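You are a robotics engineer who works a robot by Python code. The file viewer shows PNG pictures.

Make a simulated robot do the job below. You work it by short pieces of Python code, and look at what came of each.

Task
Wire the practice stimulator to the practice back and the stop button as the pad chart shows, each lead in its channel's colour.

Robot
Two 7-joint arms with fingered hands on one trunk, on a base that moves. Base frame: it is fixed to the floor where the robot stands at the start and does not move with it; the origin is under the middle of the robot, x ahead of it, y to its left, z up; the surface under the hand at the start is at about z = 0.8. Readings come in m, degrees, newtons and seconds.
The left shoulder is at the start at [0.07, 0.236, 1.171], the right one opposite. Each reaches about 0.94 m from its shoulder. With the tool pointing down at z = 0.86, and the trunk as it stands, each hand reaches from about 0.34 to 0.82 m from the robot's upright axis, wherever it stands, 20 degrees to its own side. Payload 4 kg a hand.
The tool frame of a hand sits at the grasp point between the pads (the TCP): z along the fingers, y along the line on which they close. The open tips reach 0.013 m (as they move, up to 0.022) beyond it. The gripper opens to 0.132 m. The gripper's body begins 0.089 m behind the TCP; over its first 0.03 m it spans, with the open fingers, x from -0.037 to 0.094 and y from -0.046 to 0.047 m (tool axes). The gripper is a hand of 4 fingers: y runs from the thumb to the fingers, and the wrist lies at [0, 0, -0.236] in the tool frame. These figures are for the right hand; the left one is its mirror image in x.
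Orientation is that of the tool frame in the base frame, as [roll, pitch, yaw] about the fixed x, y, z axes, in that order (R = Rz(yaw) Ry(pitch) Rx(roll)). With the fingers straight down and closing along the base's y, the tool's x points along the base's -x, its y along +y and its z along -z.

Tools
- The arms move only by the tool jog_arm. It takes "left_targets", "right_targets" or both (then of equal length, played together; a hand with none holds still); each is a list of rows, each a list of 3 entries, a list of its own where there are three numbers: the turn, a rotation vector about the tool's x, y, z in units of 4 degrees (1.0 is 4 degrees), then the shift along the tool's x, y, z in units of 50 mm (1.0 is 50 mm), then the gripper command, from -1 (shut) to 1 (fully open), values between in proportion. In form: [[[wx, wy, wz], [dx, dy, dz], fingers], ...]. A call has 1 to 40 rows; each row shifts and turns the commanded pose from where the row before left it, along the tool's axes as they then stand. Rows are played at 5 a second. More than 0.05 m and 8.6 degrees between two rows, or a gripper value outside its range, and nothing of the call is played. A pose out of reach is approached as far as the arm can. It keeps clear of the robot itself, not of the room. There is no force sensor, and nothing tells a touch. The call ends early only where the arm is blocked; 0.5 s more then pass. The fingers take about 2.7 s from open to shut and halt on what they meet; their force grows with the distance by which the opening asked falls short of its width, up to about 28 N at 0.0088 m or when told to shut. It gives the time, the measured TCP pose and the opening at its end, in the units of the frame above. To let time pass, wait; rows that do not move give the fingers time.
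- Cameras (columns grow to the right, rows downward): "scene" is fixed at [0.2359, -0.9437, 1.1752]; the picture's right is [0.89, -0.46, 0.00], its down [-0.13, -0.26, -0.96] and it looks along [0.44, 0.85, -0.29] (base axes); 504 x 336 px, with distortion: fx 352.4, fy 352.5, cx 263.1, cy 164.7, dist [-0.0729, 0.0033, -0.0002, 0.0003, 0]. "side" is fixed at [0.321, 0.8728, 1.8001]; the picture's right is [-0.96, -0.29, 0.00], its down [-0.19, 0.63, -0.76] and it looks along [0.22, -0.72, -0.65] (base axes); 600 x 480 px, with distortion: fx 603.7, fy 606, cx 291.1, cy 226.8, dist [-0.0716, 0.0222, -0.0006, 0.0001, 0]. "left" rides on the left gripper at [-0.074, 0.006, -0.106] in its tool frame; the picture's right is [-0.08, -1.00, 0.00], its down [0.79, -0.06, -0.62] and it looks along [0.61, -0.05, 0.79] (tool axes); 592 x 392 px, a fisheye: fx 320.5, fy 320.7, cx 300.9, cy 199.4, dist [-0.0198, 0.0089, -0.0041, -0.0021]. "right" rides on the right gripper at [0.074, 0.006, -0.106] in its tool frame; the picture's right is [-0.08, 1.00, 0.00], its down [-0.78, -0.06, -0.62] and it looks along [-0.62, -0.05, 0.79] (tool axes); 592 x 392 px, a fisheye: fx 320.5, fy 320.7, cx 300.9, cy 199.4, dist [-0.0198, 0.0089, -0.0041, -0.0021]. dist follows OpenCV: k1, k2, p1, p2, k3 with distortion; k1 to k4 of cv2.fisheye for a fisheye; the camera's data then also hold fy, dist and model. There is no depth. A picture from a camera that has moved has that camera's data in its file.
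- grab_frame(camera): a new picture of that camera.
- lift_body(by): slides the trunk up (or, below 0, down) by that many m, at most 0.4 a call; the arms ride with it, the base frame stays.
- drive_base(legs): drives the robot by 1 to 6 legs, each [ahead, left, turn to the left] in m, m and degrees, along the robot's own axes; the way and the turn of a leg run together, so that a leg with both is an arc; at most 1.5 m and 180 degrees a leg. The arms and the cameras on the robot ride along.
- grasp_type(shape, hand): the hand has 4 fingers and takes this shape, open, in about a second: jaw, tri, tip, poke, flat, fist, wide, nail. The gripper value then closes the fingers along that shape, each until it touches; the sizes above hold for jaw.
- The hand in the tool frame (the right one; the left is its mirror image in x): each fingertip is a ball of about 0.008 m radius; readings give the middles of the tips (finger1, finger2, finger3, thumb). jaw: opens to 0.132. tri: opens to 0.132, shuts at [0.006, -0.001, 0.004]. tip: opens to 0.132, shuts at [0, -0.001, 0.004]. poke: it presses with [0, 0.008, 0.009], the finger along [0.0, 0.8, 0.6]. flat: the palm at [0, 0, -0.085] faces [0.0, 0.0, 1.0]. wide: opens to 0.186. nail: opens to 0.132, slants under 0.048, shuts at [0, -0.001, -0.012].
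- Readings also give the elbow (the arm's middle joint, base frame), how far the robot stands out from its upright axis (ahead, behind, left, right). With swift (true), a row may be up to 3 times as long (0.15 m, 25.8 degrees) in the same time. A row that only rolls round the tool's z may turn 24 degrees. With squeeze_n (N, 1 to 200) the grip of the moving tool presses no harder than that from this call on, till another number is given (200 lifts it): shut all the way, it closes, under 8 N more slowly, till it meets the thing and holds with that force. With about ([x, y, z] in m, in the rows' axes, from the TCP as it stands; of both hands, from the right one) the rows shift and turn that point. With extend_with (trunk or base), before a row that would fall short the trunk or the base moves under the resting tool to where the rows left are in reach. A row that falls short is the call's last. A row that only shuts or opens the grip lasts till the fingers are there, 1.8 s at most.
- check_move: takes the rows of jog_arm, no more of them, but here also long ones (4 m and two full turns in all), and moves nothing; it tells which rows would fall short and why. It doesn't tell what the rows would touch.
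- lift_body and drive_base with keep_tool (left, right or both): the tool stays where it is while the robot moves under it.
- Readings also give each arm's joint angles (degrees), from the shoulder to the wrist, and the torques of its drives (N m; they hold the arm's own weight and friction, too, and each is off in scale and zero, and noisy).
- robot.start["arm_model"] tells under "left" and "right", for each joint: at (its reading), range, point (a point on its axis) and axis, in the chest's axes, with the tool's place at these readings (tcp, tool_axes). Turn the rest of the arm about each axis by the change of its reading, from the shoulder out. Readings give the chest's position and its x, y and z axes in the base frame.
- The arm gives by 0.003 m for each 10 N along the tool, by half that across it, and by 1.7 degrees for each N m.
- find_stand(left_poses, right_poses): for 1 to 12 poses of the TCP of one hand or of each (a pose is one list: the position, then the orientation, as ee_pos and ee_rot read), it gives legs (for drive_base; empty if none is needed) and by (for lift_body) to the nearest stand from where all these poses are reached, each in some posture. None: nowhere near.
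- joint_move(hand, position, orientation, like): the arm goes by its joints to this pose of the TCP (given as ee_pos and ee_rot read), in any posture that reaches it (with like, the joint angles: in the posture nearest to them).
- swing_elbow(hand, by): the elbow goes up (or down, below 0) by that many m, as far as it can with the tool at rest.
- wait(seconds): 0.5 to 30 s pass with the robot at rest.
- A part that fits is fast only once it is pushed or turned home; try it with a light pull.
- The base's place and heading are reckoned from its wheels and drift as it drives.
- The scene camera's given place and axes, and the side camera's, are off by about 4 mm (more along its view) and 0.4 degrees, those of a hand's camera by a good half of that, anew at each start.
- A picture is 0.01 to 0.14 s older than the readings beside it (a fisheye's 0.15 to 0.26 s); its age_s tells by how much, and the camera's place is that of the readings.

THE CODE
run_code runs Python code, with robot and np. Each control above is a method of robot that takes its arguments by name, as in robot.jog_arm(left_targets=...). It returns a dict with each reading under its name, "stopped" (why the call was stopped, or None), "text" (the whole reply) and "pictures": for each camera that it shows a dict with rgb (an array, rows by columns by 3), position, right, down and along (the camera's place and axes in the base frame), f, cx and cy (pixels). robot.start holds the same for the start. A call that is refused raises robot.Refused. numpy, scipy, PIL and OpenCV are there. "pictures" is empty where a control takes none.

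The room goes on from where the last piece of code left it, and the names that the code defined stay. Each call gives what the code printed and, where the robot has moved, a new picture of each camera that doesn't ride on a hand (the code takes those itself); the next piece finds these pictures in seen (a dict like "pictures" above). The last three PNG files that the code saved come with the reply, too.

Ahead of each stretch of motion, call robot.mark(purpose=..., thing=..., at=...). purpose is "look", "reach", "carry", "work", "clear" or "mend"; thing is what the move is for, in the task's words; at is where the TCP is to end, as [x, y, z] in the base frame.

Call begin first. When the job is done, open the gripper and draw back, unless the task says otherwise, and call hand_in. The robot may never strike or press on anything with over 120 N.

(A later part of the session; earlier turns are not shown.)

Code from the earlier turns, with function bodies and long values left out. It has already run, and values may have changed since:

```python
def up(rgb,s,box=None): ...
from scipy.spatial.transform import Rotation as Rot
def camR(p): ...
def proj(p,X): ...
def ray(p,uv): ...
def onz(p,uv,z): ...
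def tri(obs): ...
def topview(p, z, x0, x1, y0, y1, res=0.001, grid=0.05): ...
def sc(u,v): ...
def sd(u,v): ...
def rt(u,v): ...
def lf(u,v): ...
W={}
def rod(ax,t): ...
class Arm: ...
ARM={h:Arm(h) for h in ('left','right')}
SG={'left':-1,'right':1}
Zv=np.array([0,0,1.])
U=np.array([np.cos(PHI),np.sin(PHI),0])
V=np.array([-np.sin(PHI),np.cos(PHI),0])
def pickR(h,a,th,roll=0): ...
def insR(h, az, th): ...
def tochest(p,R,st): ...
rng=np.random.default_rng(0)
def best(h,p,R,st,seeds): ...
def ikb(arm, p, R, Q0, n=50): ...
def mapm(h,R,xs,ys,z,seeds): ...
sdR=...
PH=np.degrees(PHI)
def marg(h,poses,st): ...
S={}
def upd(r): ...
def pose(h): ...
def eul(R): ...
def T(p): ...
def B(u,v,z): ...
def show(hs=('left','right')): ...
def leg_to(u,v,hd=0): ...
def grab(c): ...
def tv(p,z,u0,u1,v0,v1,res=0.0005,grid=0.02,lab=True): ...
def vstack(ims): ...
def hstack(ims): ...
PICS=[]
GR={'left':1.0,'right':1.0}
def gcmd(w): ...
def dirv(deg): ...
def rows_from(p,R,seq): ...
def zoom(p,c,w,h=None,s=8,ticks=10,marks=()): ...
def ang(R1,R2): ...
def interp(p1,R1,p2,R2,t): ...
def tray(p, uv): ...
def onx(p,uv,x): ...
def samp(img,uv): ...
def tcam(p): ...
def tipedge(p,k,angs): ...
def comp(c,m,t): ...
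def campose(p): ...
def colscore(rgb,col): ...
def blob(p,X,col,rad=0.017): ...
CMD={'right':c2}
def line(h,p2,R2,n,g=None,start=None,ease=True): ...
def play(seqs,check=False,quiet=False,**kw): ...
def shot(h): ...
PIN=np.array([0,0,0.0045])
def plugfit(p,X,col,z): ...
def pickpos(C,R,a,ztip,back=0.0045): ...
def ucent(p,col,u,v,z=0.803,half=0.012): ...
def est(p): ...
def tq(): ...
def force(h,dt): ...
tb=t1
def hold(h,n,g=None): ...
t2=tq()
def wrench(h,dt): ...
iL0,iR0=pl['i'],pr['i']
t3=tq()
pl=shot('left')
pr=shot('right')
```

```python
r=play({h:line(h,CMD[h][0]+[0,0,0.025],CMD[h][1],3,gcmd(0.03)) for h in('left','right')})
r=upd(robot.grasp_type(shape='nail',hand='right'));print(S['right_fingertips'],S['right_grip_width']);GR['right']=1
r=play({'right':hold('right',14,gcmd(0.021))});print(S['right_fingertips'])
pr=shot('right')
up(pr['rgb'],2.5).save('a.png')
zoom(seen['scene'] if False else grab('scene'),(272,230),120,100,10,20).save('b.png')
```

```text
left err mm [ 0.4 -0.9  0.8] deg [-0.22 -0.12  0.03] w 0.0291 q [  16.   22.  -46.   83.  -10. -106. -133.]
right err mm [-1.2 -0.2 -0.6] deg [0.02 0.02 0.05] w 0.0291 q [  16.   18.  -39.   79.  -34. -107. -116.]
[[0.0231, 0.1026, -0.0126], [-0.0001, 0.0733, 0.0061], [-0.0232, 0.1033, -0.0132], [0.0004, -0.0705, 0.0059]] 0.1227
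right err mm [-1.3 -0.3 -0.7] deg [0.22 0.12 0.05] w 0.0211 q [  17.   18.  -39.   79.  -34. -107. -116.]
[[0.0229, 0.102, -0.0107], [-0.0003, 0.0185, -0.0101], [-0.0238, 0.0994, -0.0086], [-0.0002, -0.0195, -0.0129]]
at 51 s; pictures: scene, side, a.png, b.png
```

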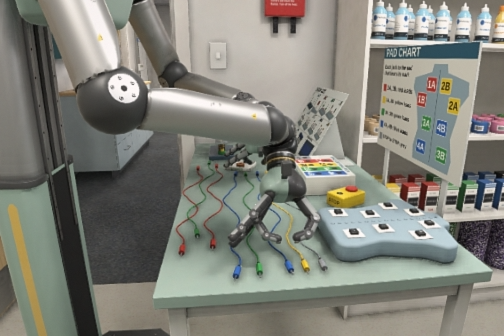

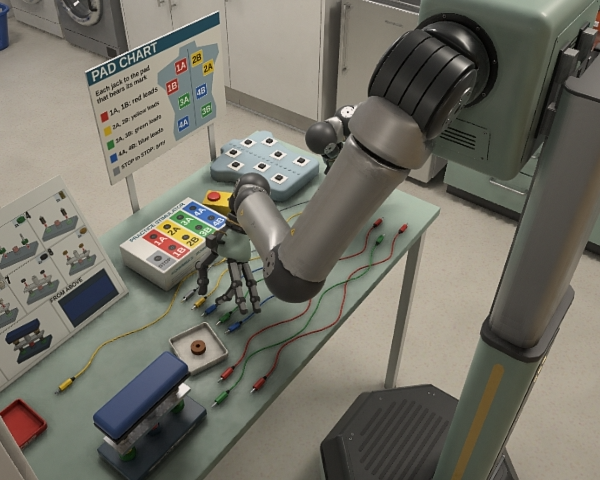

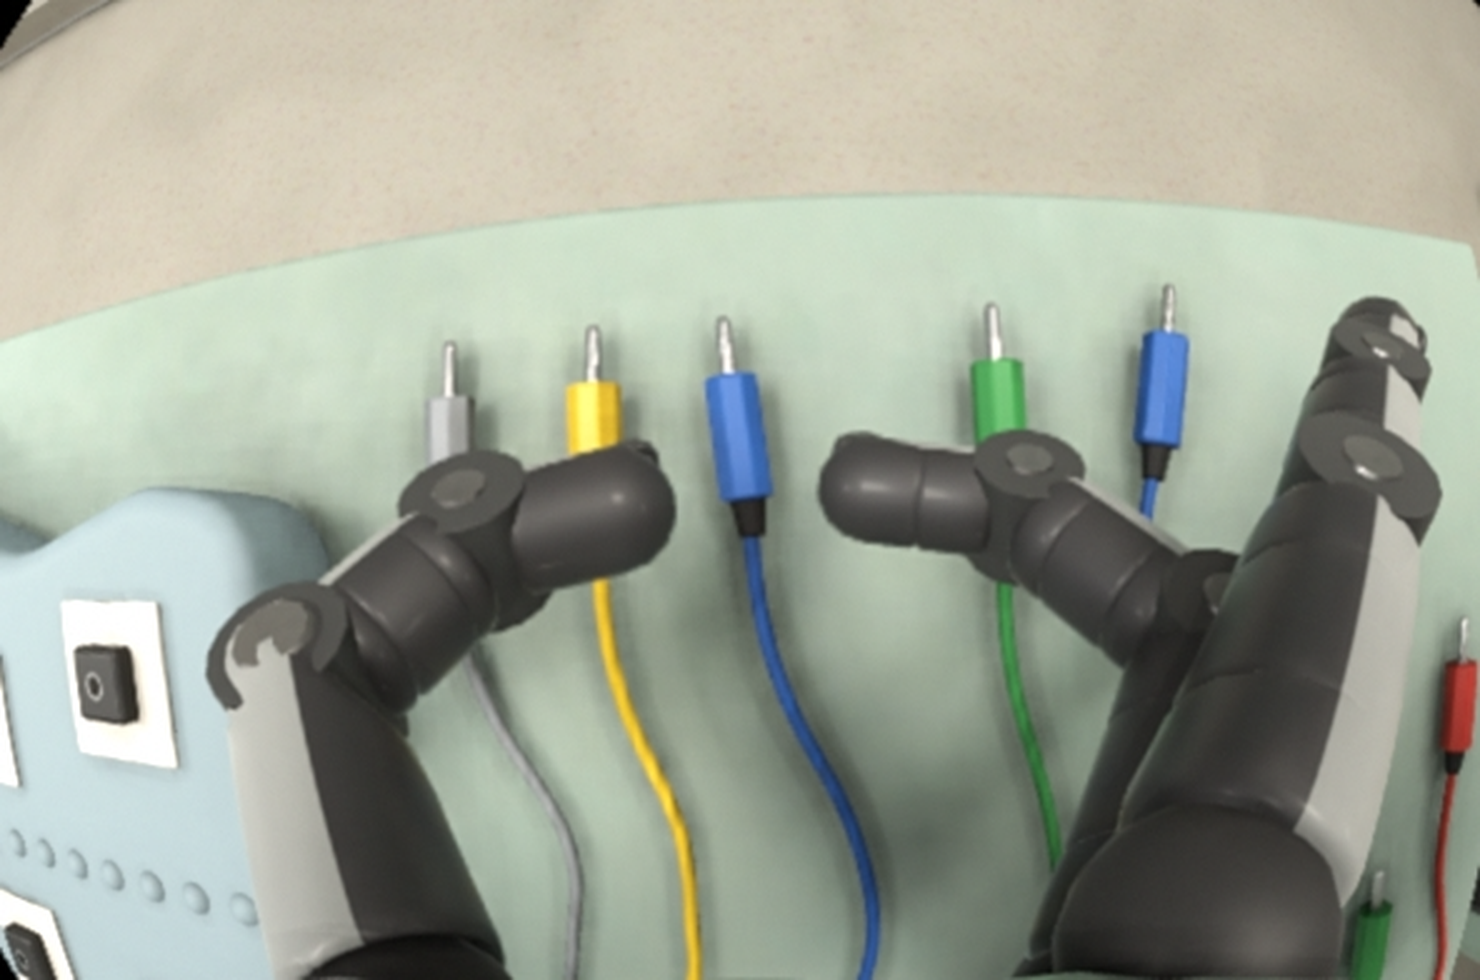

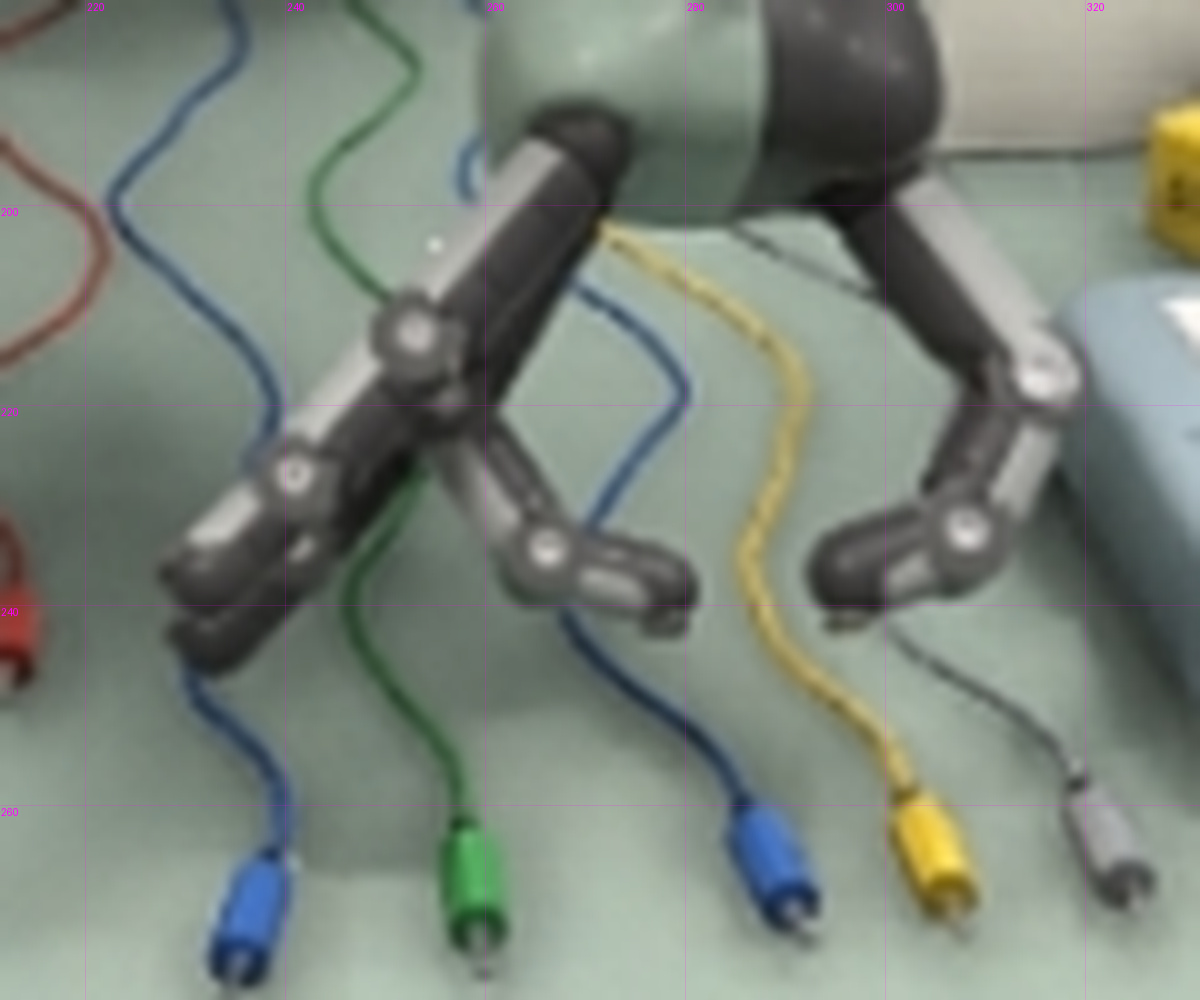

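```python
from scipy.interpolate import PchipInterpolator
def toPar(h,R):
    z=R[:,2];ax=np.cross(-Zv,z);s=np.linalg.norm(ax);a=np.arctan2(s,-z[2]);w=ax/(s+1e-12)*a
    y=Rot.from_rotvec(-w).as_matrix()@R[:,1];psi=np.degrees(np.arctan2(y@V,y@U));c=90*SG[h]
    return np.r_[np.degrees(w[:2]),(psi-c+180)%360-180+c]
def fromPar(x):
    y=dirv(x[2]);R0=np.c_[np.cross(y,-Zv),y,-Zv];return Rot.from_rotvec(np.radians([x[0],x[1],0])).as_matrix()@R0
def path(h,wps,g=None,vl=0.04,va=7.5,n=None,start=None):
    # wps: list of (p,R) or (p,R,g); smooth path through them
    st=start or CMD[h];pts=[np.r_[st[0],toPar(h,st[1])]]+[np.r_[w[0],toPar(h,w[1])] for w in wps];pts=np.array(pts)
    gs=[];gl=GR[h] if g is None else g
    for w in wps: gl=w[2] if len(w)>2 else gl;gs.append(gl)
    d=np.diff(pts,axis=0);seg=np.maximum(np.linalg.norm(d[:,:3],axis=1)/vl,np.linalg.norm(d[:,3:],axis=1)/va)+1e-3
    t=np.r_[0,np.cumsum(seg)];f=PchipInterpolator(t,pts);ts=np.linspace(0,t[-1],400);X=f(ts);Rs=[fromPar(x[3:]) for x in X]
    ds=np.array([max(np.linalg.norm(X[i+1,:3]-X[i,:3])/vl,ang(Rs[i],Rs[i+1])/va) for i in range(399)])+1e-9;s=np.r_[0,np.cumsum(ds)];L=s[-1]
    N=max(int(np.ceil(L+1.6)),2);N=max(N,n or 0)
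    v=np.minimum(1,np.minimum(np.arange(1,N+1)-.2,np.arange(N,0,-1)-.35)/1.6);u=np.cumsum(v)/v.sum()*L
    out=[]
    for ui in u:
        ti=np.interp(ui,s,ts);x=f(ti);out.append((x[:3],fromPar(x[3:]),gs[min(np.searchsorted(t,ti-1e-9)-1,len(gs)-1)]))
    out[-1]=(np.array(wps[-1][0],float),wps[-1][1],gs[-1]);return out
def both(wl,wr,**k):
    n=max(len(path('left',wl,**k)),len(path('right',wr,**k)));return {'left':path('left',wl,n=n,**k),'right':path('right',wr,n=n,**k)}
def F1(h): return np.array([0.023*SG[h],0.1022,-0.012])
def pressR(h,az=0,th=62,roll=20):
    R=insR(h,PH+az,th);f=dirv(az);R2=rod(f,np.radians(roll))@R
    return R2 if R2[2,1]<0 else rod(f,-np.radians(roll))@R
ZTAB=0.80
ends={'g1L':(0.617,0.338,1),'g1R':(0.604,-0.238,-1),'b1L':(0.657,0.338,1),'b2L':(0.555,0.338,1),'b2R':(0.555,-0.238,-1),'r1R':(0.52,-0.132,-1),'g2R':(0.483,-0.078,-1),'r2R':(0.457,-0.15,-1),'r2L':(0.457,0.3,1)}
sdR+=[np.radians([50,30,-60,90,-30,30,60]),np.radians([70,50,-70,100,-60,30,0])]
for zc in (1.3,1.36,1.44):
  st=(0.207,0.046,-0.5,zc);print(zc)
  for k,(u,v,sg) in ends.items():
    hb,ha=('right','left') if sg>0 else ('left','right')
    RB=pickR(hb,sg*V,40,2);RA=pressR(ha)
    mb,qb=marg(hb,[(B(u,v,0.815),RB)],st);ma,qa=marg(ha,[(B(u,v+sg*0.027,0.812)-RA@F1(ha),RA)],st)
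    print(' ',k,'B',mb.round(),np.degrees(qb).round(),'A',ma.round(),np.degrees(qa).round())
  for az in (0,30):
    print('  ins',az,marg('right',[(W[k]+[0,0,0.025],insR('right',PH+az,57)) for k in ['pST','p4A','p3A','p1B','p1A','p2B','p2A','p4B','p3B']],st)[0].round(),marg('left',[(W[k]+[0,0,0.025],insR('left',PH-az,57)) for k in ['j4A','j1A','j4B','jST']],st)[0].round())
RA=pressR('left');o=B(0.617,0.365,0.812)-RA@F1('left')
for n,t in dict(tcp=(0,0,0),mid=(0,0.016,0.005),thumb=(0,-0.018,0.004),f3=(0.023,0.102,-0.012),cam=(-0.074,0.006,-0.106),palm=(0,0,-0.1),wrist=(0,0,-0.236)).items(): print(n,T(o+RA@np.array(t)))
RB=pickR('right',V,40,2);o=B(0.617,0.334,0.812)-RB@PIN
for n,t in dict(f3=(-0.023,0.102,-0.012),f1=(0.023,0.102,-0.012),cam=(0.074,0.006,-0.106),wrist=(0,0,-0.236)).items(): print('B',n,T(o+RB@np.array(t)))
```

```text
1.3
  g1L B [19.] [[ 46.  -4. -78.  72. -45. -25. 134.]] A [20.] [[ -3.  68. -23. 124. -54. -62.  10.]]
  g1R B [22.] [[ 43.  -1. -77.  77. -46. -28. 134.]] A [19.] [[ -3.  67. -25. 125. -55. -64.  11.]]
  b1L B [17.] [[ 50.  -6. -79.  64. -45. -18. 133.]] A [26.] [[-12.  32.   9. 118. -53. -74. -35.]]
  b2L B [21.] [[ 39.  -2. -78.  83. -45. -34. 134.]] A [12.] [[-37.  45.  12. 132. -37. -68. -29.]]
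  b2R B [23.] [[ 38.   0. -77.  85. -45. -35. 134.]] A [12.] [[-21.  74. -17. 132. -40. -65.   5.]]
  r1R B [36.] [[ 31.  17. -73. 105. -48. -38. 134.]] A [6.] [[-19.  48. -19. 138. -54. -88.   1.]]
  g2R B [29.] [[ 19.  25. -65. 115. -51. -41. 129.]] A [3.] [[ -13.   45.  -35.  141.  -52. -100.    7.]]
  r2R B [35.] [[ 19.  14. -70. 109. -46. -48. 127.]] A [0.] [[ -3.  68. -49. 144. -55. -88.  30.]]
  r2L B [29.] [[ 26.   6. -78. 101. -42. -47. 131.]] A [2.] [[  78.   59. -140.  142.  -82.  -81.   94.]]
  ins 0 [31. 36. 38. 38. 39. 41. 41. 37. 34.] [36. 35. 35. 36.]
  ins 30 [43. 43. 45. 45. 41. 41. 46. 46. 44.] [43. 45. 41. 45.]
1.36
  g1L B [17.] [[ 41.  -6. -79.  62. -39. -21. 124.]] A [27.] [[ 41.  74. -87. 117. -27. -58.   9.]]
  g1R B [20.] [[ 39.  -3. -77.  67. -39. -24. 123.]] A [26.] [[ 46.  73. -94. 118. -26. -60.  10.]]
  b1L B [14.] [[ 46.  -9. -81.  53. -40. -14. 124.]] A [33.] [[ 45.  70. -86. 111. -34. -56.  12.]]
  b2L B [20.] [[ 34.  -3. -79.  74. -37. -30. 123.]] A [20.] [[  42.   80. -100.  124.   -7.  -62.   -2.]]
  b2R B [22.] [[ 33.  -1. -77.  76. -38. -31. 122.]] A [20.] [[  43.   78. -100.  124.  -10.  -63.   -1.]]
  r1R B [39.] [[ 25.  16. -73.  96. -40. -35. 121.]] A [16.] [[ 30.  60. -81. 128. -54. -82.  37.]]
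  g2R B [38.] [[ 11.  23. -62. 106. -43. -39. 112.]] A [14.] [[ 12.  52. -68. 130. -52. -95.  29.]]
  r2R B [39.] [[ 19.  16. -76. 101. -33. -42. 117.]] A [11.] [[ -43.   25.  -25.  133.   60.  -53. -119.]]
  r2L B [29.] [[ 20.   6. -78.  92. -32. -43. 116.]] A [13.] [[  16.   73. -103.  131.   67.  -65.  -62.]]
  ins 0 [33. 46. 46. 40. 37. 44. 48. 45. 46.] [44. 46. 44. 47.]
  ins 30 [41. 50. 47. 46. 38. 38. 47. 48. 51.] [47. 49. 50. 53.]
1.44
  g1L B [10.] [[ 38. -13. -82.  41. -32. -10. 113.]] A [40.] [[ 41.  66. -99. 104.  -9. -55.  -0.]]
  g1R B [14.] [[ 35.  -9. -80.  48. -31. -14. 113.]] A [39.] [[  41.   65. -100.  105.   -7.  -57.   -1.]]
  b1L B [2.] [[  47.  -21. -104.   27.  -26.    9.  132.]] A [46.] [[ 44.  62. -97.  98. -16. -53.   4.]]
  b2L B [15.] [[ 30.  -8. -81.  56. -29. -21. 111.]] A [34.] [[-31.  41. -14. 110.  12. -54. -66.]]
  b2R B [18.] [[ 29.  -5. -79.  59. -29. -22. 111.]] A [34.] [[-29.  42. -18. 110.  14. -55. -66.]]
  r1R B [36.] [[ 20.  13. -72.  82. -31. -28. 106.]] A [31.] [[ 13.  53. -88. 113.  51. -71. -55.]]
  g2R B [46.] [[ 16.  23. -74.  92. -29. -28. 106.]] A [28.] [[  43.   44. -113.  116.  -41.  -86.   47.]]
  r2R B [36.] [[ 14.  13. -75.  86. -25. -33. 103.]] A [27.] [[-30.  41. -44. 117.  57. -53. -89.]]
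  r2L B [26.] [[ 16.   3. -78.  77. -23. -33. 103.]] A [28.] [[  25.   66. -114.  116.   53.  -63.  -40.]]
  ins 0 [29. 54. 48. 34. 20. 26. 47. 56. 58.] [45. 55. 51. 58.]
  ins 30 [36. 58. 53. 37. -9. -9. 38. 57. 59.] [51. 56. 57. 59.]
tcp [0.6429 0.461  0.8471]
mid [0.6453 0.4474 0.8375]
thumb [0.6448 0.4791 0.85  ]
f3 [0.6576 0.3578 0.8324]
cam [0.5278 0.4352 0.9004]
palm [0.596  0.4308 0.9301]
wrist [0.5321 0.3897 1.043 ]
B f3 [0.719  0.3058 0.8134]
B f1 [0.718 0.341 0.843]
B cam [0.6184 0.3197 0.9443]
B wrist [0.6106 0.1794 0.9961]
at 51 s; pictures: none, as the robot has not moved
```

```python
robot.mark(purpose='reach',thing='green lead',at=B(0.617,0.334,0.812).round(3).tolist())
r=upd(robot.grasp_type(shape='tip',hand='right'));GR['right']=1
TH=40;ROLL=2
RB=pickR('right',V,TH,ROLL);RA=pressR('left');GO=gcmd(0.018)
pB=B(0.617,0.331,0.86+0.06)-RB@PIN;pA=B(0.617,0.375,0.86+0.06)-RA@F1('left')
mid=interp(*CMD['right'],pB,RB,0.5)[0];mid[2]=0.97
xm=(toPar('right',CMD['right'][1])+toPar('right',RB))/2;print(xm)
sr=path('right',[(mid,fromPar(xm)),(pB,RB)],g=GO)
m2=(CMD['left'][0]+pA)/2;m2[2]=0.94;xm2=(toPar('left',CMD['left'][1])+toPar('left',RA))/2;print(xm2)
sl=path('left',[(m2,fromPar(xm2)),(pA,RA)],g=GO)
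print(len(sl),len(sr))
t=play({'left':sl,'right':sr},check=True);print(t)
if t.startswith('every'):
    r=play({'left':sl,'right':sr},squeeze_n=15)
    if not r['stopped']:
        r=upd(robot.lift_body(by=-0.06));show()
        for h in CMD: CMD[h]=(CMD[h][0]-[0,0,0.06],CMD[h][1]);print(T(pose(h)[0]-CMD[h][0]))
    pl=shot('left');pr=shot('right');hstack([up(pl['rgb'],1.4),up(pr['rgb'],1.4)]).save('a.png')
```

```text
[-0.0713 -0.1954 90.6369]
[  22.5539  -23.     -137.7903]
16 28
right hand would fall short: row 8, 17, 19, 20, 21, 22, 23, 24, 25, 26, 27, 28 (row 8: joint 6 at its end (1 is at the shoulder); short by 0.008 m and 2.0 degrees; the last pose is in reach with the trunk moved by -0.25 m; with extend_with the robot looks for a place from which the rows are in reach)
left fingertips at the last pose, as now bent (base frame): [[0.711, 0.137, 0.919], [0.763, 0.197, 0.943], [0.745, 0.114, 0.94], [0.777, 0.237, 0.96]]
right fingertips at the last pose, as now bent (base frame): [[0.791, 0.066, 0.95], [0.759, 0.071, 0.921], [0.778, 0.035, 0.919], [0.626, 0.12, 0.917]]
at 52 s; pictures: scene, side
```

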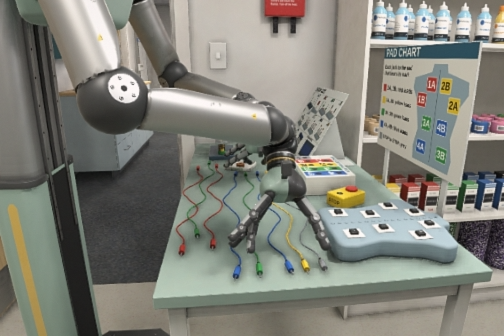

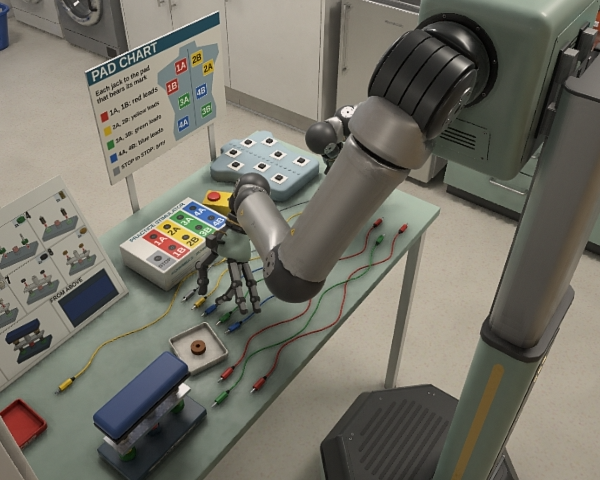

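```python
def chk(seqs):
    t=play(seqs,check=True);return '\n'.join(l for l in t.split('\n') if 'fingertips at' not in l)[:420]
def toB(dz,dv,az=90):
    RB=pickR('right',dirv(az),TH,ROLL);pB=B(0.617,0.334-dv,0.812+dz)-RB@PIN;pA2=B(0.617,0.365-dv,0.812+dz)-RA@F1('left')
    mid=(CMD['right'][0]+pB)/2;mid[2]=max(0.9,pB[2]);xm=(toPar('right',CMD['right'][1])+toPar('right',RB))/2;xm[:2]+=(V*-20)[:2]
    return {'right':path('right',[(mid,fromPar(xm)),(pB,RB)],g=GO),'left':path('left',[(pA2,RA)],g=GO)}
for dz,dv in ((0.06,0),(0.14,0),(0.22,0),(0.06,0.1),(0.14,0.1),(0.06,0.2),(0.14,0.2)):
    print(dz,dv,chk(toB(dz,dv)))
```

```text
0.06 0 right hand would fall short: row 24 (row 24: the arm would meet the robot's body; short by 0.006 m and 2.0 degrees; the last pose is in reach with the trunk moved by -0.3 m; with extend_with the robot looks for a place from which the rows are in reach)
0.14 0 right hand would fall short: row 23, 24, 25, 26, 27, 28, 29, 30, 31 (row 23: the arm would meet the robot's body; short by 0.018 m and 7.0 degrees; the last pose is in reach with the trunk moved by -0.2 m; with extend_with the robot looks for a place from which the rows are in reach)
0.22 0 right hand would fall short: row 24, 25, 26, 27, 28, 29, 30, 31 (row 24: the arm would meet the robot's body; short by 0.021 m and 7.0 degrees; the last pose is in reach with the trunk moved by -0.1 m; with extend_with the robot looks for a place from which the rows are in reach)
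0.06 0.1 right hand would fall short: row 25 (row 25: the arm would meet the robot's body; short by 0.013 m and 6.0 degrees; the last pose is in reach with the trunk moved by -0.25 m; with extend_with the robot looks for a place from which the rows are in reach)
0.14 0.1 right hand would fall short: row 23, 24, 25, 26, 27, 28, 29, 30, 31 (row 23: the arm would meet the robot's body; short by 0.004 m and 2.0 degrees; the last pose is in reach with the trunk moved by -0.2 m; with extend_with the robot looks for a place from which the rows are in reach)
0.06 0.2 right hand would fall short: row 24 (row 24: the arm would meet the robot's body; short by 0.013 m and 7.0 degrees; another posture of the arm reaches the last pose; with extend_with the robot looks for a place from which the rows are in reach)
0.14 0.2 right hand would fall short: row 24, 25, 26, 27, 28, 29 (row 24: the arm would meet the robot's body; short by 0.007 m and 4.0 degrees; another posture of the arm reaches the last pose; with extend_with the robot looks for a place from which the rows are in reach)
at 52 s; pictures: scene, side
```

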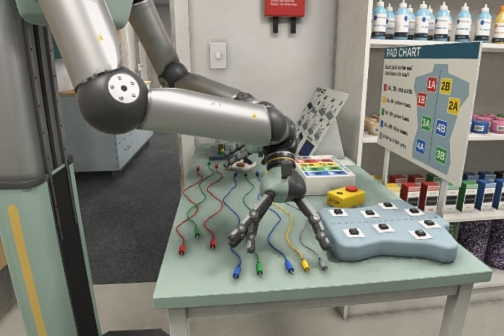

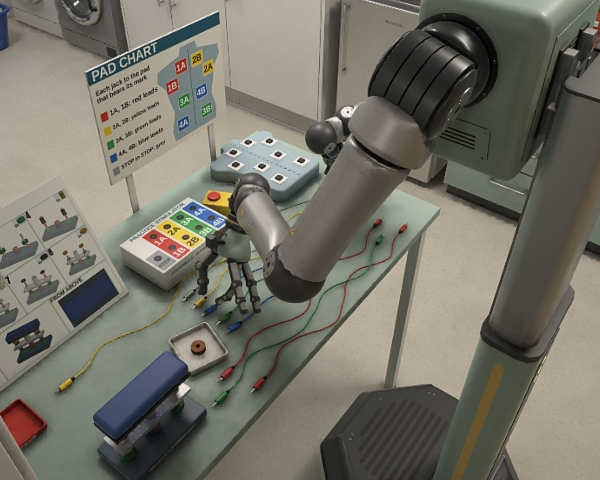

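```python
def pl6(p,R): return [round(float(x),4) for x in p]+eul(R)
def fs(**k):
    r=robot.find_stand(**k);return {a:b for a,b in r.items() if a not in('pictures','text','stopped')},r['text'][:250]
for u,v in ((0.617,0.334),(0.617,0.25),(0.617,0.2),(0.617,0.15),(0.5,0.334),(0.5,0.25)):
    RB=pickR('right',V,TH,ROLL)
    print(u,v,fs(right_poses=[pl6(B(u,v,0.812)-RB@PIN,RB)])[1].replace('\n',' | '))
print(fs(right_poses=[pl6(B(0.617,0.334,0.812)-RB@PIN,RB),pl6(B(0.617,0.334,0.9)-RB@PIN,RB),pl6(W['p3A']+[0,0,.025],insR('right',PH+20,57))],left_poses=[pl6(B(0.617,0.365,0.812)-RA@F1('left'),RA)]))
```

```text
0.617 0.334 legs: [[0.075, 0.15, 0.0]] | by: 0.0
0.617 0.25 legs: [[0.075, 0.075, 0.0]] | by: 0.0
0.617 0.2 legs: [[0.075, 0.0, 0.0]] | by: 0.0
0.617 0.15 legs: [] | by: -0.1
0.5 0.334 legs: [[0.075, 0.075, 0.0]] | by: 0.0
0.5 0.25 legs: [] | by: -0.1
({'legs': [[0.15, 0.075, 0.0]], 'by': 0.0}, 'legs: [[0.15, 0.075, 0.0]]\nby: 0.0')
at 52 s; pictures: scene, side
```

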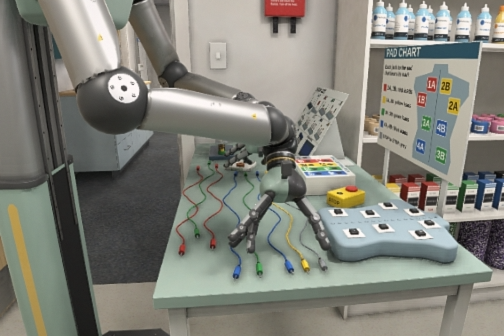

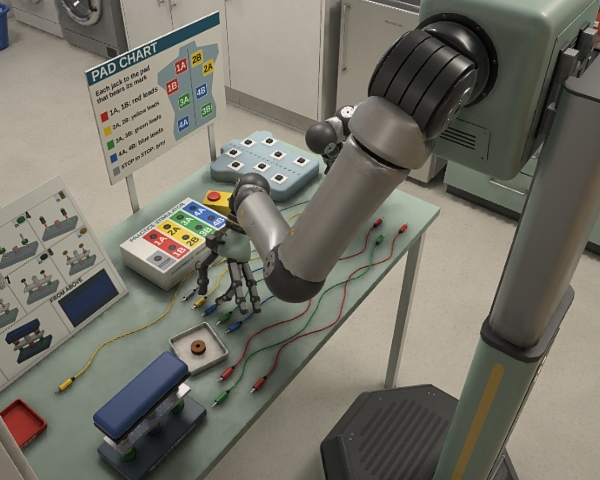

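```python
def basepos(): x,y,hd=S['robot x, y, heading'];return np.array([x,y,0.]),hd
def preturn(p,R,dh,dz=0):
    o,_=basepos();M=rod(Zv,np.radians(-dh));return o+M@(p-o)+[0,0,dz],M@R
def drive(leg):
    o0,h0=basepos();r=upd(robot.drive_base(legs=[leg]));o1,h1=basepos();M=rod(Zv,np.radians(h1-h0))
    for h in CMD: CMD[h]=(o1+M@(CMD[h][0]-o0),M@CMD[h][1]);print(h,'after drive',(T(pose(h)[0]-CMD[h][0])*1000).round(1),round(ang(pose(h)[1],CMD[h][1]),2))
    print('base',T(o1),h1-PH);return r
def lift(by):
    r=upd(robot.lift_body(by=by))
    for h in CMD: CMD[h]=(CMD[h][0]+[0,0,by],CMD[h][1]);print(h,'after lift',(T(pose(h)[0]-CMD[h][0])*1000).round(1))
RB=pickR('right',V,TH,ROLL)
pB,RB0=preturn(B(0.617,0.331,0.87)-RB@PIN,RB,23,0.08);pA,RA0=preturn(B(0.617,0.378,0.87)-RA@F1('left'),RA,23,0.08)
mid=(CMD['right'][0]+pB)/2;mid[2]=0.94;xm=(toPar('right',CMD['right'][1])+toPar('right',RB0))/2;xm[:2]+=(V*-20)[:2]
m2=(CMD['left'][0]+pA)/2;m2[2]=0.96;xm2=(toPar('left',CMD['left'][1])+toPar('left',RA0))/2
seq={'right':path('right',[(mid,fromPar(xm)),(pB,RB0)],g=GO),'left':path('left',[(m2,fromPar(xm2)),(pA,RA0)],g=GO)}
t=chk(seq);print(len(seq['left']),len(seq['right']),t)
if t.startswith('every'):
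    r=play(seq,squeeze_n=15)
    if not r['stopped']:
        drive([0,0,23]);lift(-0.08);show()
    pl=shot('left');pr=shot('right');hstack([up(pl['rgb'],1.4),up(pr['rgb'],1.4)]).save('a.png')
```

```text
14 34 right hand would fall short: row 29 (row 29: the arm would meet the robot's body; short by 0.012 m and 7.0 degrees; another posture of the arm reaches the last pose; with extend_with the robot looks for a place from which the rows are in reach)
at 52 s; pictures: scene, side
```

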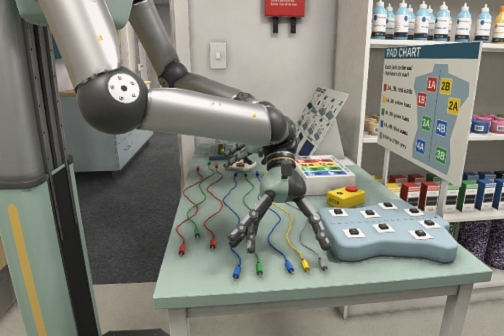

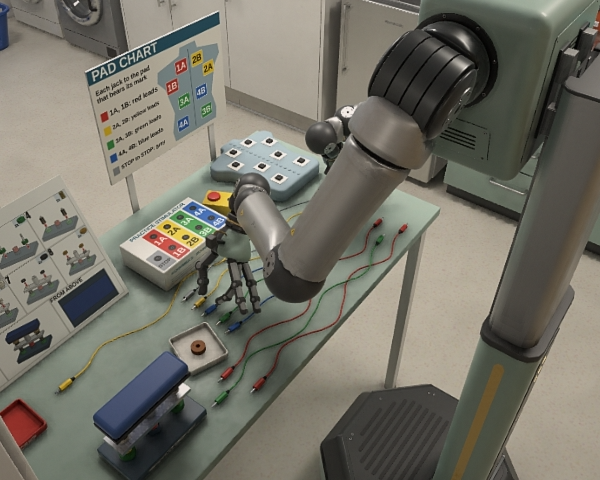

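```python
def family(h,p,R,st,N=300):
    pc,Rc=tochest(p,R,st);a=ARM[h];Q0=rng.uniform(a.lim[:,0],a.lim[:,1],(N,7))
    Q0[:,0]=rng.uniform(-0.5,2.0,N);Q0[:,1]=rng.uniform(0,1.4,N)
    Q,m,el=ikb0(a,np.tile(pc,(N,1)),np.tile(Rc,(N,1,1)),Q0);ok=m>3;Q,m,el=Q[ok],m[ok],el[ok]
    i=np.argsort(el[:,2]);return Q[i],m[i],el[i]
import inspect
def ikb0(a,p,R,Q0):
    Q=Q0
    for k in range(5): Q,m,el=ikb(a,p,R,Q,n=8)
    return Q,m,el
st=(0.2,0.05,22.5,1.36)
for name,h,p,R in (('B','right',B(0.617,0.334,0.812)-RB@PIN,RB),('A','left',B(0.617,0.365,0.812)-RA@F1('left'),RA),('ins','right',W['p3A']+[0,0,.025],insR('right',PH+25,57))):
    Q,m,el=family(h,p,R,st);print(name,len(Q))
    for i in np.linspace(0,len(Q)-1,9).astype(int): print('  ',np.degrees(Q[i]).round(),round(m[i]),el[i].round(2))
```

```text
B 86
   [  5.  -5. -18.  85. -45. -53.  85.] 18 [ 0.13 -0.2  -0.34]
   [  7.  -2. -21.  85. -46. -50.  89.] 21 [ 0.14 -0.21 -0.34]
   [ 10.   3. -28.  85. -45. -46.  97.] 26 [ 0.15 -0.24 -0.34]
   [ -1. -18.  -4.  86. -39. -62.  61.] 5 [ 0.1  -0.12 -0.33]
   [ 24.  16. -53.  85. -40. -34. 120.] 39 [ 0.22 -0.31 -0.3 ]
   [ 35.  21. -71.  86. -33. -28. 133.] 39 [ 0.27 -0.33 -0.27]
   [ 41.  22. -79.  87. -30. -26. 139.] 33 [ 0.29 -0.34 -0.25]
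   [ 49.  23. -90.  87. -25. -23. 147.] 25 [ 0.32 -0.34 -0.22]
   [  69.   17. -121.   88.  -10.  -18.  169.] 3 [ 0.38 -0.31 -0.13]
A 147
   [  -1.    0.  -14.  101.   33.  -65. -138.] 23 [ 0.09  0.23 -0.35]
   [  -1.   -8.   -8.  101.   39.  -62. -152.] 15 [ 0.09  0.18 -0.34]
   [  5.  24. -29. 103.  -2. -70. -81.] 41 [ 0.12  0.37 -0.32]
   [ 16.  35. -41. 102. -24. -68. -47.] 42 [ 0.17  0.42 -0.28]
   [ 26.  40. -53. 101. -34. -65. -28.] 43 [ 0.21  0.44 -0.25]
   [ 37.  43. -67. 101. -39. -61. -13.] 43 [ 0.24  0.45 -0.21]
   [ 53.  44. -87. 100. -42. -56.   3.] 42 [ 0.29  0.45 -0.16]
   [  75.   38. -116.  101.  -40.  -49.   23.] 31 [ 0.34  0.43 -0.09]
   [  92.   23. -144.  101.  -33.  -41.   44.] 3 [ 0.39  0.36 -0.01]
ins 169
   [  9.   1.  36.  95. -50. -69. -77.] 24 [ 0.14 -0.26 -0.34]
   [  5.  11.  27.  94. -56. -62. -60.] 28 [ 0.13 -0.32 -0.33]
   [  18.  -18.   47.   99.    1.  -77. -142.] 5 [ 0.19 -0.15 -0.31]
   [  5.  48. -11.  95. -47. -39. -20.] 37 [ 0.12 -0.49 -0.23]
   [ 16.  61. -35.  97. -39. -32.  -6.] 45 [ 0.14 -0.53 -0.17]
   [ 37.  68. -65.  97. -31. -27.   4.] 47 [ 0.17 -0.55 -0.12]
   [ 59.  69. -93.  98. -25. -25.  11.] 46 [ 0.2  -0.55 -0.08]
   [  80.   66. -122.   98.  -18.  -22.   18.] 25 [ 0.23 -0.54 -0.04]
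   [ 94.  -4. 141.  96.  41. -33.  87.] 6 [ 0.42 -0.23  0.  ]
at 52 s; pictures: none, as the robot has not moved
```

```python
def jmove(h,p,R,like):
    r=upd(robot.joint_move(hand=h,position=np.round(p,4).tolist(),orientation=eul(R),like=list(map(float,like))))
    CMD[h]=(np.round(p,4),Rot.from_euler('xyz',eul(R),degrees=True).as_matrix());print(h,'jm err',(T(pose(h)[0]-p)*1000).round(1),round(ang(pose(h)[1],R),2),np.round(S[h+'_joint angles']));return r
seq={'right':path('right',[(mid,fromPar(xm))],g=GO),'left':path('left',[(m2,fromPar(xm2)),(pA,RA0)],g=GO,n=17)}
t=chk(seq);print(len(seq['left']),len(seq['right']),t)
if t.startswith('every'):
    r=play(seq,squeeze_n=15)
    if not r['stopped']:
        jmove('right',pB,RB0,[41,24,-76,90,-35,-30,137])
        drive([0,0,23]);lift(-0.08);show()
    pl=shot('left');pr=shot('right');hstack([up(pl['rgb'],1.4),up(pr['rgb'],1.4)]).save('a.png')
```

```text
17 18 every row is in reach
right err mm [0.6 0.1 0.1] deg [ 0.3   0.21 -0.14] w 0.0175 q [  9.  25. -52. 113.  11. -84. -36.]
left err mm [-0.   0.2 -0.6] deg [-0.11 -0.05 -0.18] w 0.0175 q [   1.   15.  -19.  111.   14.  -78. -109.]
right jm err [ 0.   0.4 -0.8] 0.21 [ 39.  24. -69.  97. -40. -33. 143.]
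right after drive [-5.8  6.1 -0.4] 0.34
left after drive [-6.2  5.6 -0.3] 0.22
base [0.205  0.0409 0.    ] 23.2
right after lift [-4.5  5.9  1.2]
left after lift [-5.9  5.   0.1]
left uvz [0.637  0.4768 0.9052] rot [-157.8, -26.2, -29.9] w 0.0175 q [1.3, 15.1, -18.8, 111.1, 14.5, -77.7, -109.4]
right uvz [0.6141 0.3316 0.8746] rot [177.3, -40.2, 71.8] w 0.0175 q [38.7, 23.8, -69.1, 96.6, -40.4, -32.9, 142.5]
t 63.7 base [0.2063, -0.0335, 2.7] chest [0.2041 0.0473 1.3614]
at 64 s; pictures: scene, side, a.png
```

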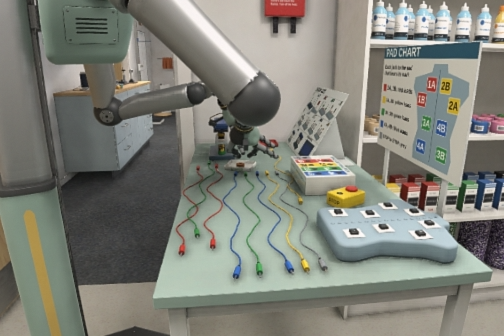

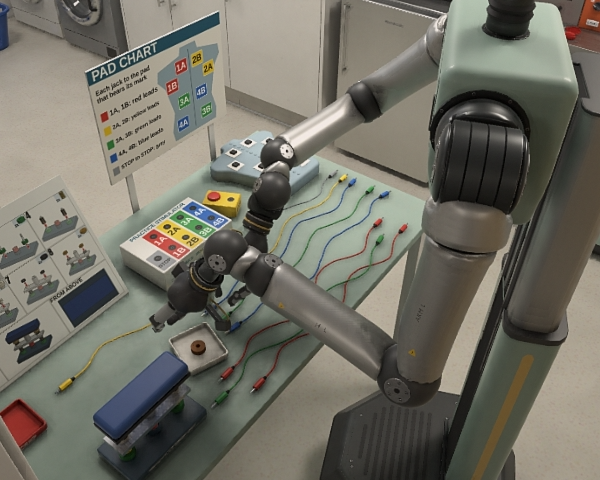

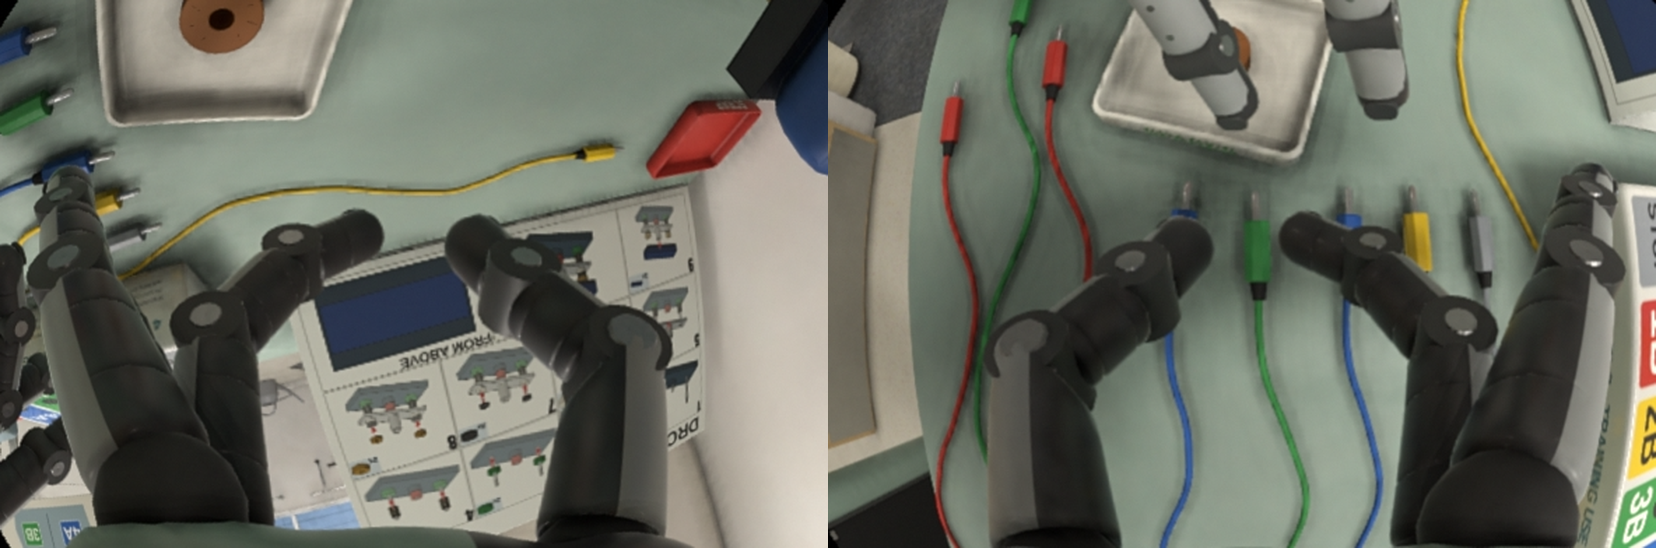

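```python
def resync():
    # keep height and tilt of the tracked command; take the shift and turn about the vertical from the readings
    dy=[];
    for h in CMD: dy.append(Rot.from_matrix(pose(h)[1]@CMD[h][1].T).as_rotvec()[2])
    d={h:pose(h)[0]-CMD[h][0] for h in CMD};dm=(d['left']+d['right'])/2
    for h in CMD: CMD[h]=(CMD[h][0]+[dm[0],dm[1],0],rod(Zv,np.mean(dy))@CMD[h][1])
    print('resync',(T(dm)*1000).round(1),np.degrees(dy).round(2))
resync();pl['cmd']=CMD['left'];pr['cmd']=CMD['right']
def drive(leg):
    o0,h0=basepos();r=upd(robot.drive_base(legs=[leg]));o1,h1=basepos();M=rod(Zv,np.radians(h1-h0))
    for h in CMD: CMD[h]=(o1+M@(CMD[h][0]-o0),M@CMD[h][1])
    resync();print('base',T(o1),h1-PH);return r
ZA=0.806
C,a,sz=plugfit(est(pr),B(0.62,0.338,ZA),'g',ZA);print(T(C),a,sz)
tipA=CMD['left'][0]+CMD['left'][1]@F1('left');print(T(tipA),proj(est(pr),tipA),S['left_fingertips'])
adir=dirv(a);front=C+adir*0.0135
RB=pickR('right',adir,TH,ROLL);RA=pressR('left')
def Bpos(front,adir,R,z,back=0.0175): q=front-adir*back;q[2]=z;return q-R@PIN
def Apos(h,front,adir,R,z,ahead=0.013): q=front+adir*ahead;q[2]=z;return q-R@F1(h)
seq=both([(Apos('left',front,adir,RA,0.828),RA)],[(Bpos(front,adir,RB,0.835),RB)],vl=0.02)
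t=chk(seq);print(t)
if t.startswith('every'):
    r=play(seq);tb=tq();pl=shot('left');pr=shot('right')
    tipA=CMD['left'][0]+CMD['left'][1]@F1('left');print(S['left_fingertips'])
    hstack([zoom(pl,(70,135),140,150,5,20,marks=[proj(est(pl),tipA)]),zoom(pr,(296,140),180,150,5,20,marks=[proj(est(pr),tipA)])]).save('a.png')
```

```text
resync [-5.2  5.4  0.6] [-0.14  0.12]
[0.6164 0.3385 0.806 ] 89.24020595644662 [0.0111 0.0267]
[0.6129 0.3809 0.87  ] [294.0466  72.0304] [[-0.0232, 0.1015, -0.0122], [0.0003, 0.0173, 0.0047], [0.0237, 0.1017, -0.0117], [-0.0002, -0.0176, 0.0026]]
every row is in reach
left err mm [ 0.5 -1.4 -1.1] deg [-0.01 -0.14 -0.14] w 0.0175 q [   1.   16.  -23.  106.   16.  -72. -107.]
right err mm [-1.   0.7  0.2] deg [-0.03  0.12  0.17] w 0.0175 q [ 36.  23. -70.  92. -35. -32. 138.]
[[-0.0232, 0.1015, -0.0122], [0.0003, 0.0173, 0.0047], [0.0237, 0.1017, -0.0117], [-0.0002, -0.0176, 0.0026]]
at 65 s; pictures: scene, side, a.png
```

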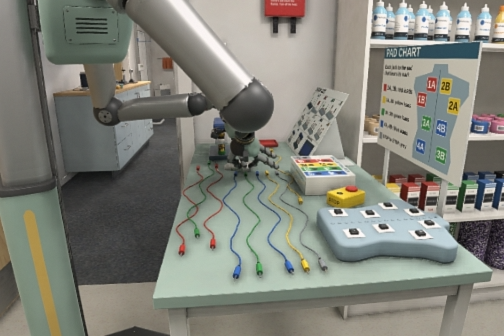

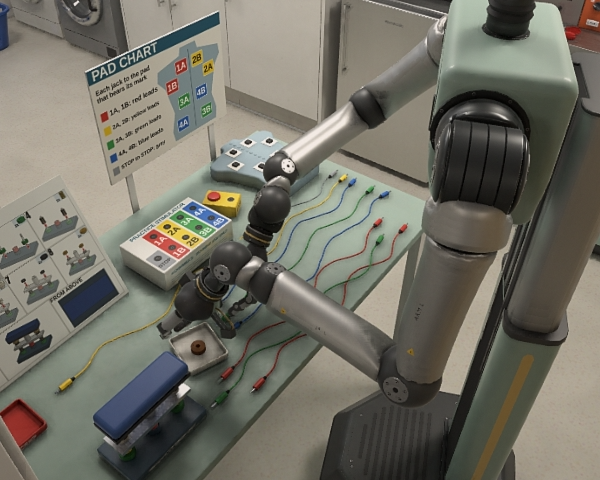

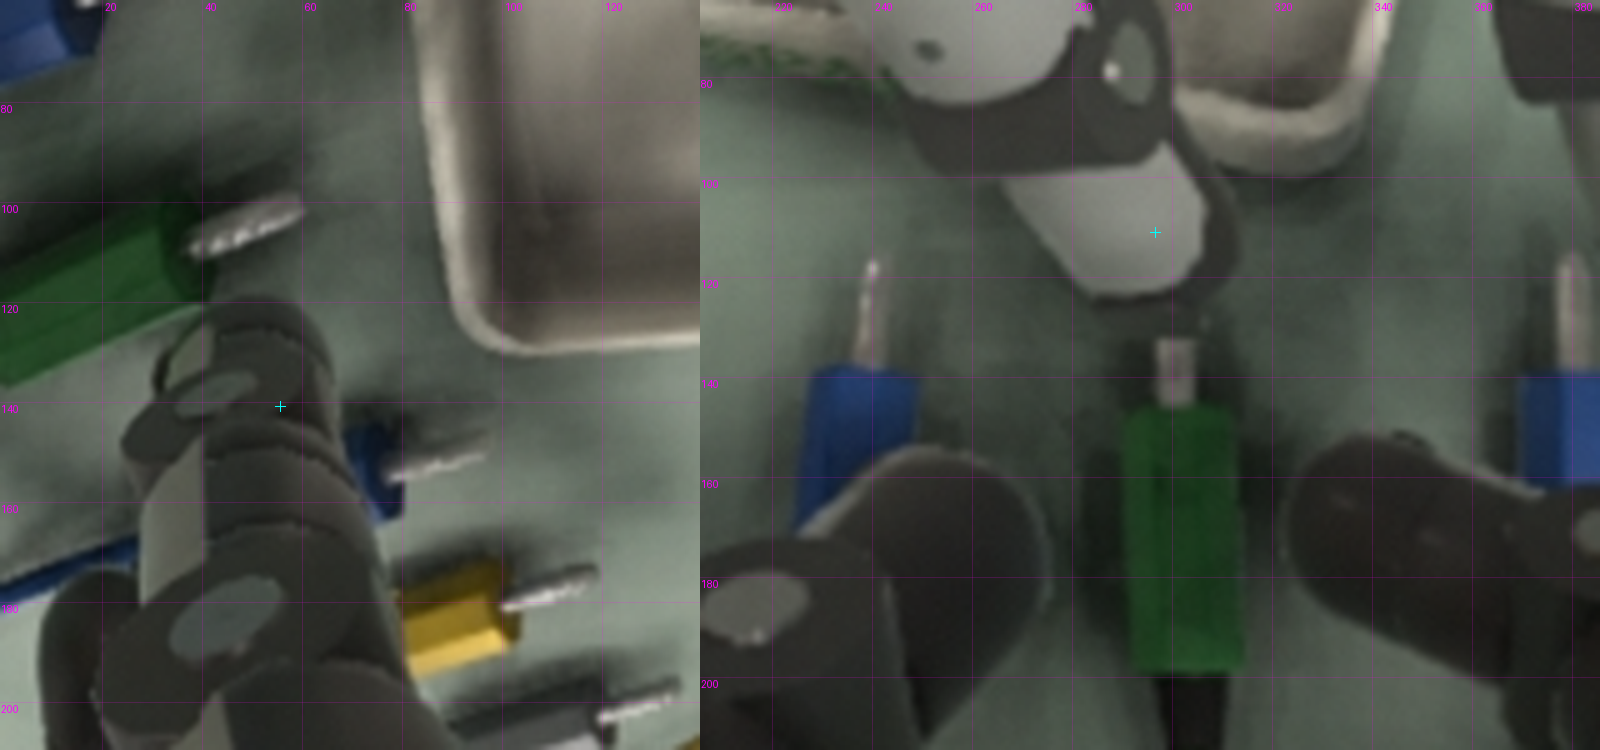

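```python
robot.mark(purpose='work',thing='green lead',at=Apos('left',front,adir,RA,0.812,0.014).round(3).tolist())
C2,a2,sz=plugfit(est(pr),C,'g',ZA);print(T(C2),a2,sz);front=C2+adir*0.0135
offA=U*0.0005
for k,z in enumerate((0.817,0.8135,0.812,0.8105,0.809)):
    seq={'left':line('left',Apos('left',front,adir,RA,z,0.014)+offA,RA,3 if k==0 else 1)}
    if k==0: seq['right']=line('right',Bpos(front,adir,RB,0.826),RB,3)
    r=play(seq,quiet=True);t2=tq();F=force('left',t2['left']-tb['left']);print(z,F,round((pose('left')[0][2]-CMD['left'][0][2])*1000,1))
    if F[2]>2.0: break
pl=shot('left');pr=shot('right')
hstack([zoom(pl,(70,135),140,150,5,20),zoom(pr,(296,160),180,150,5,20)]).save('a.png')
```

```text
[0.6169 0.339  0.806 ] 88.18215831404147 [0.0112 0.0269]
0.817 [-0.2 -0.   0.3] -0.8
0.8135 [-2.   0.   1.5] 0.4
0.812 [ 0.3 -0.1 -0.3] -0.4
0.8105 [0.2 0.7 0.9] -0.1
0.809 [0.4 0.7 1.2] -0.0
at 69 s; pictures: scene, side, a.png
```

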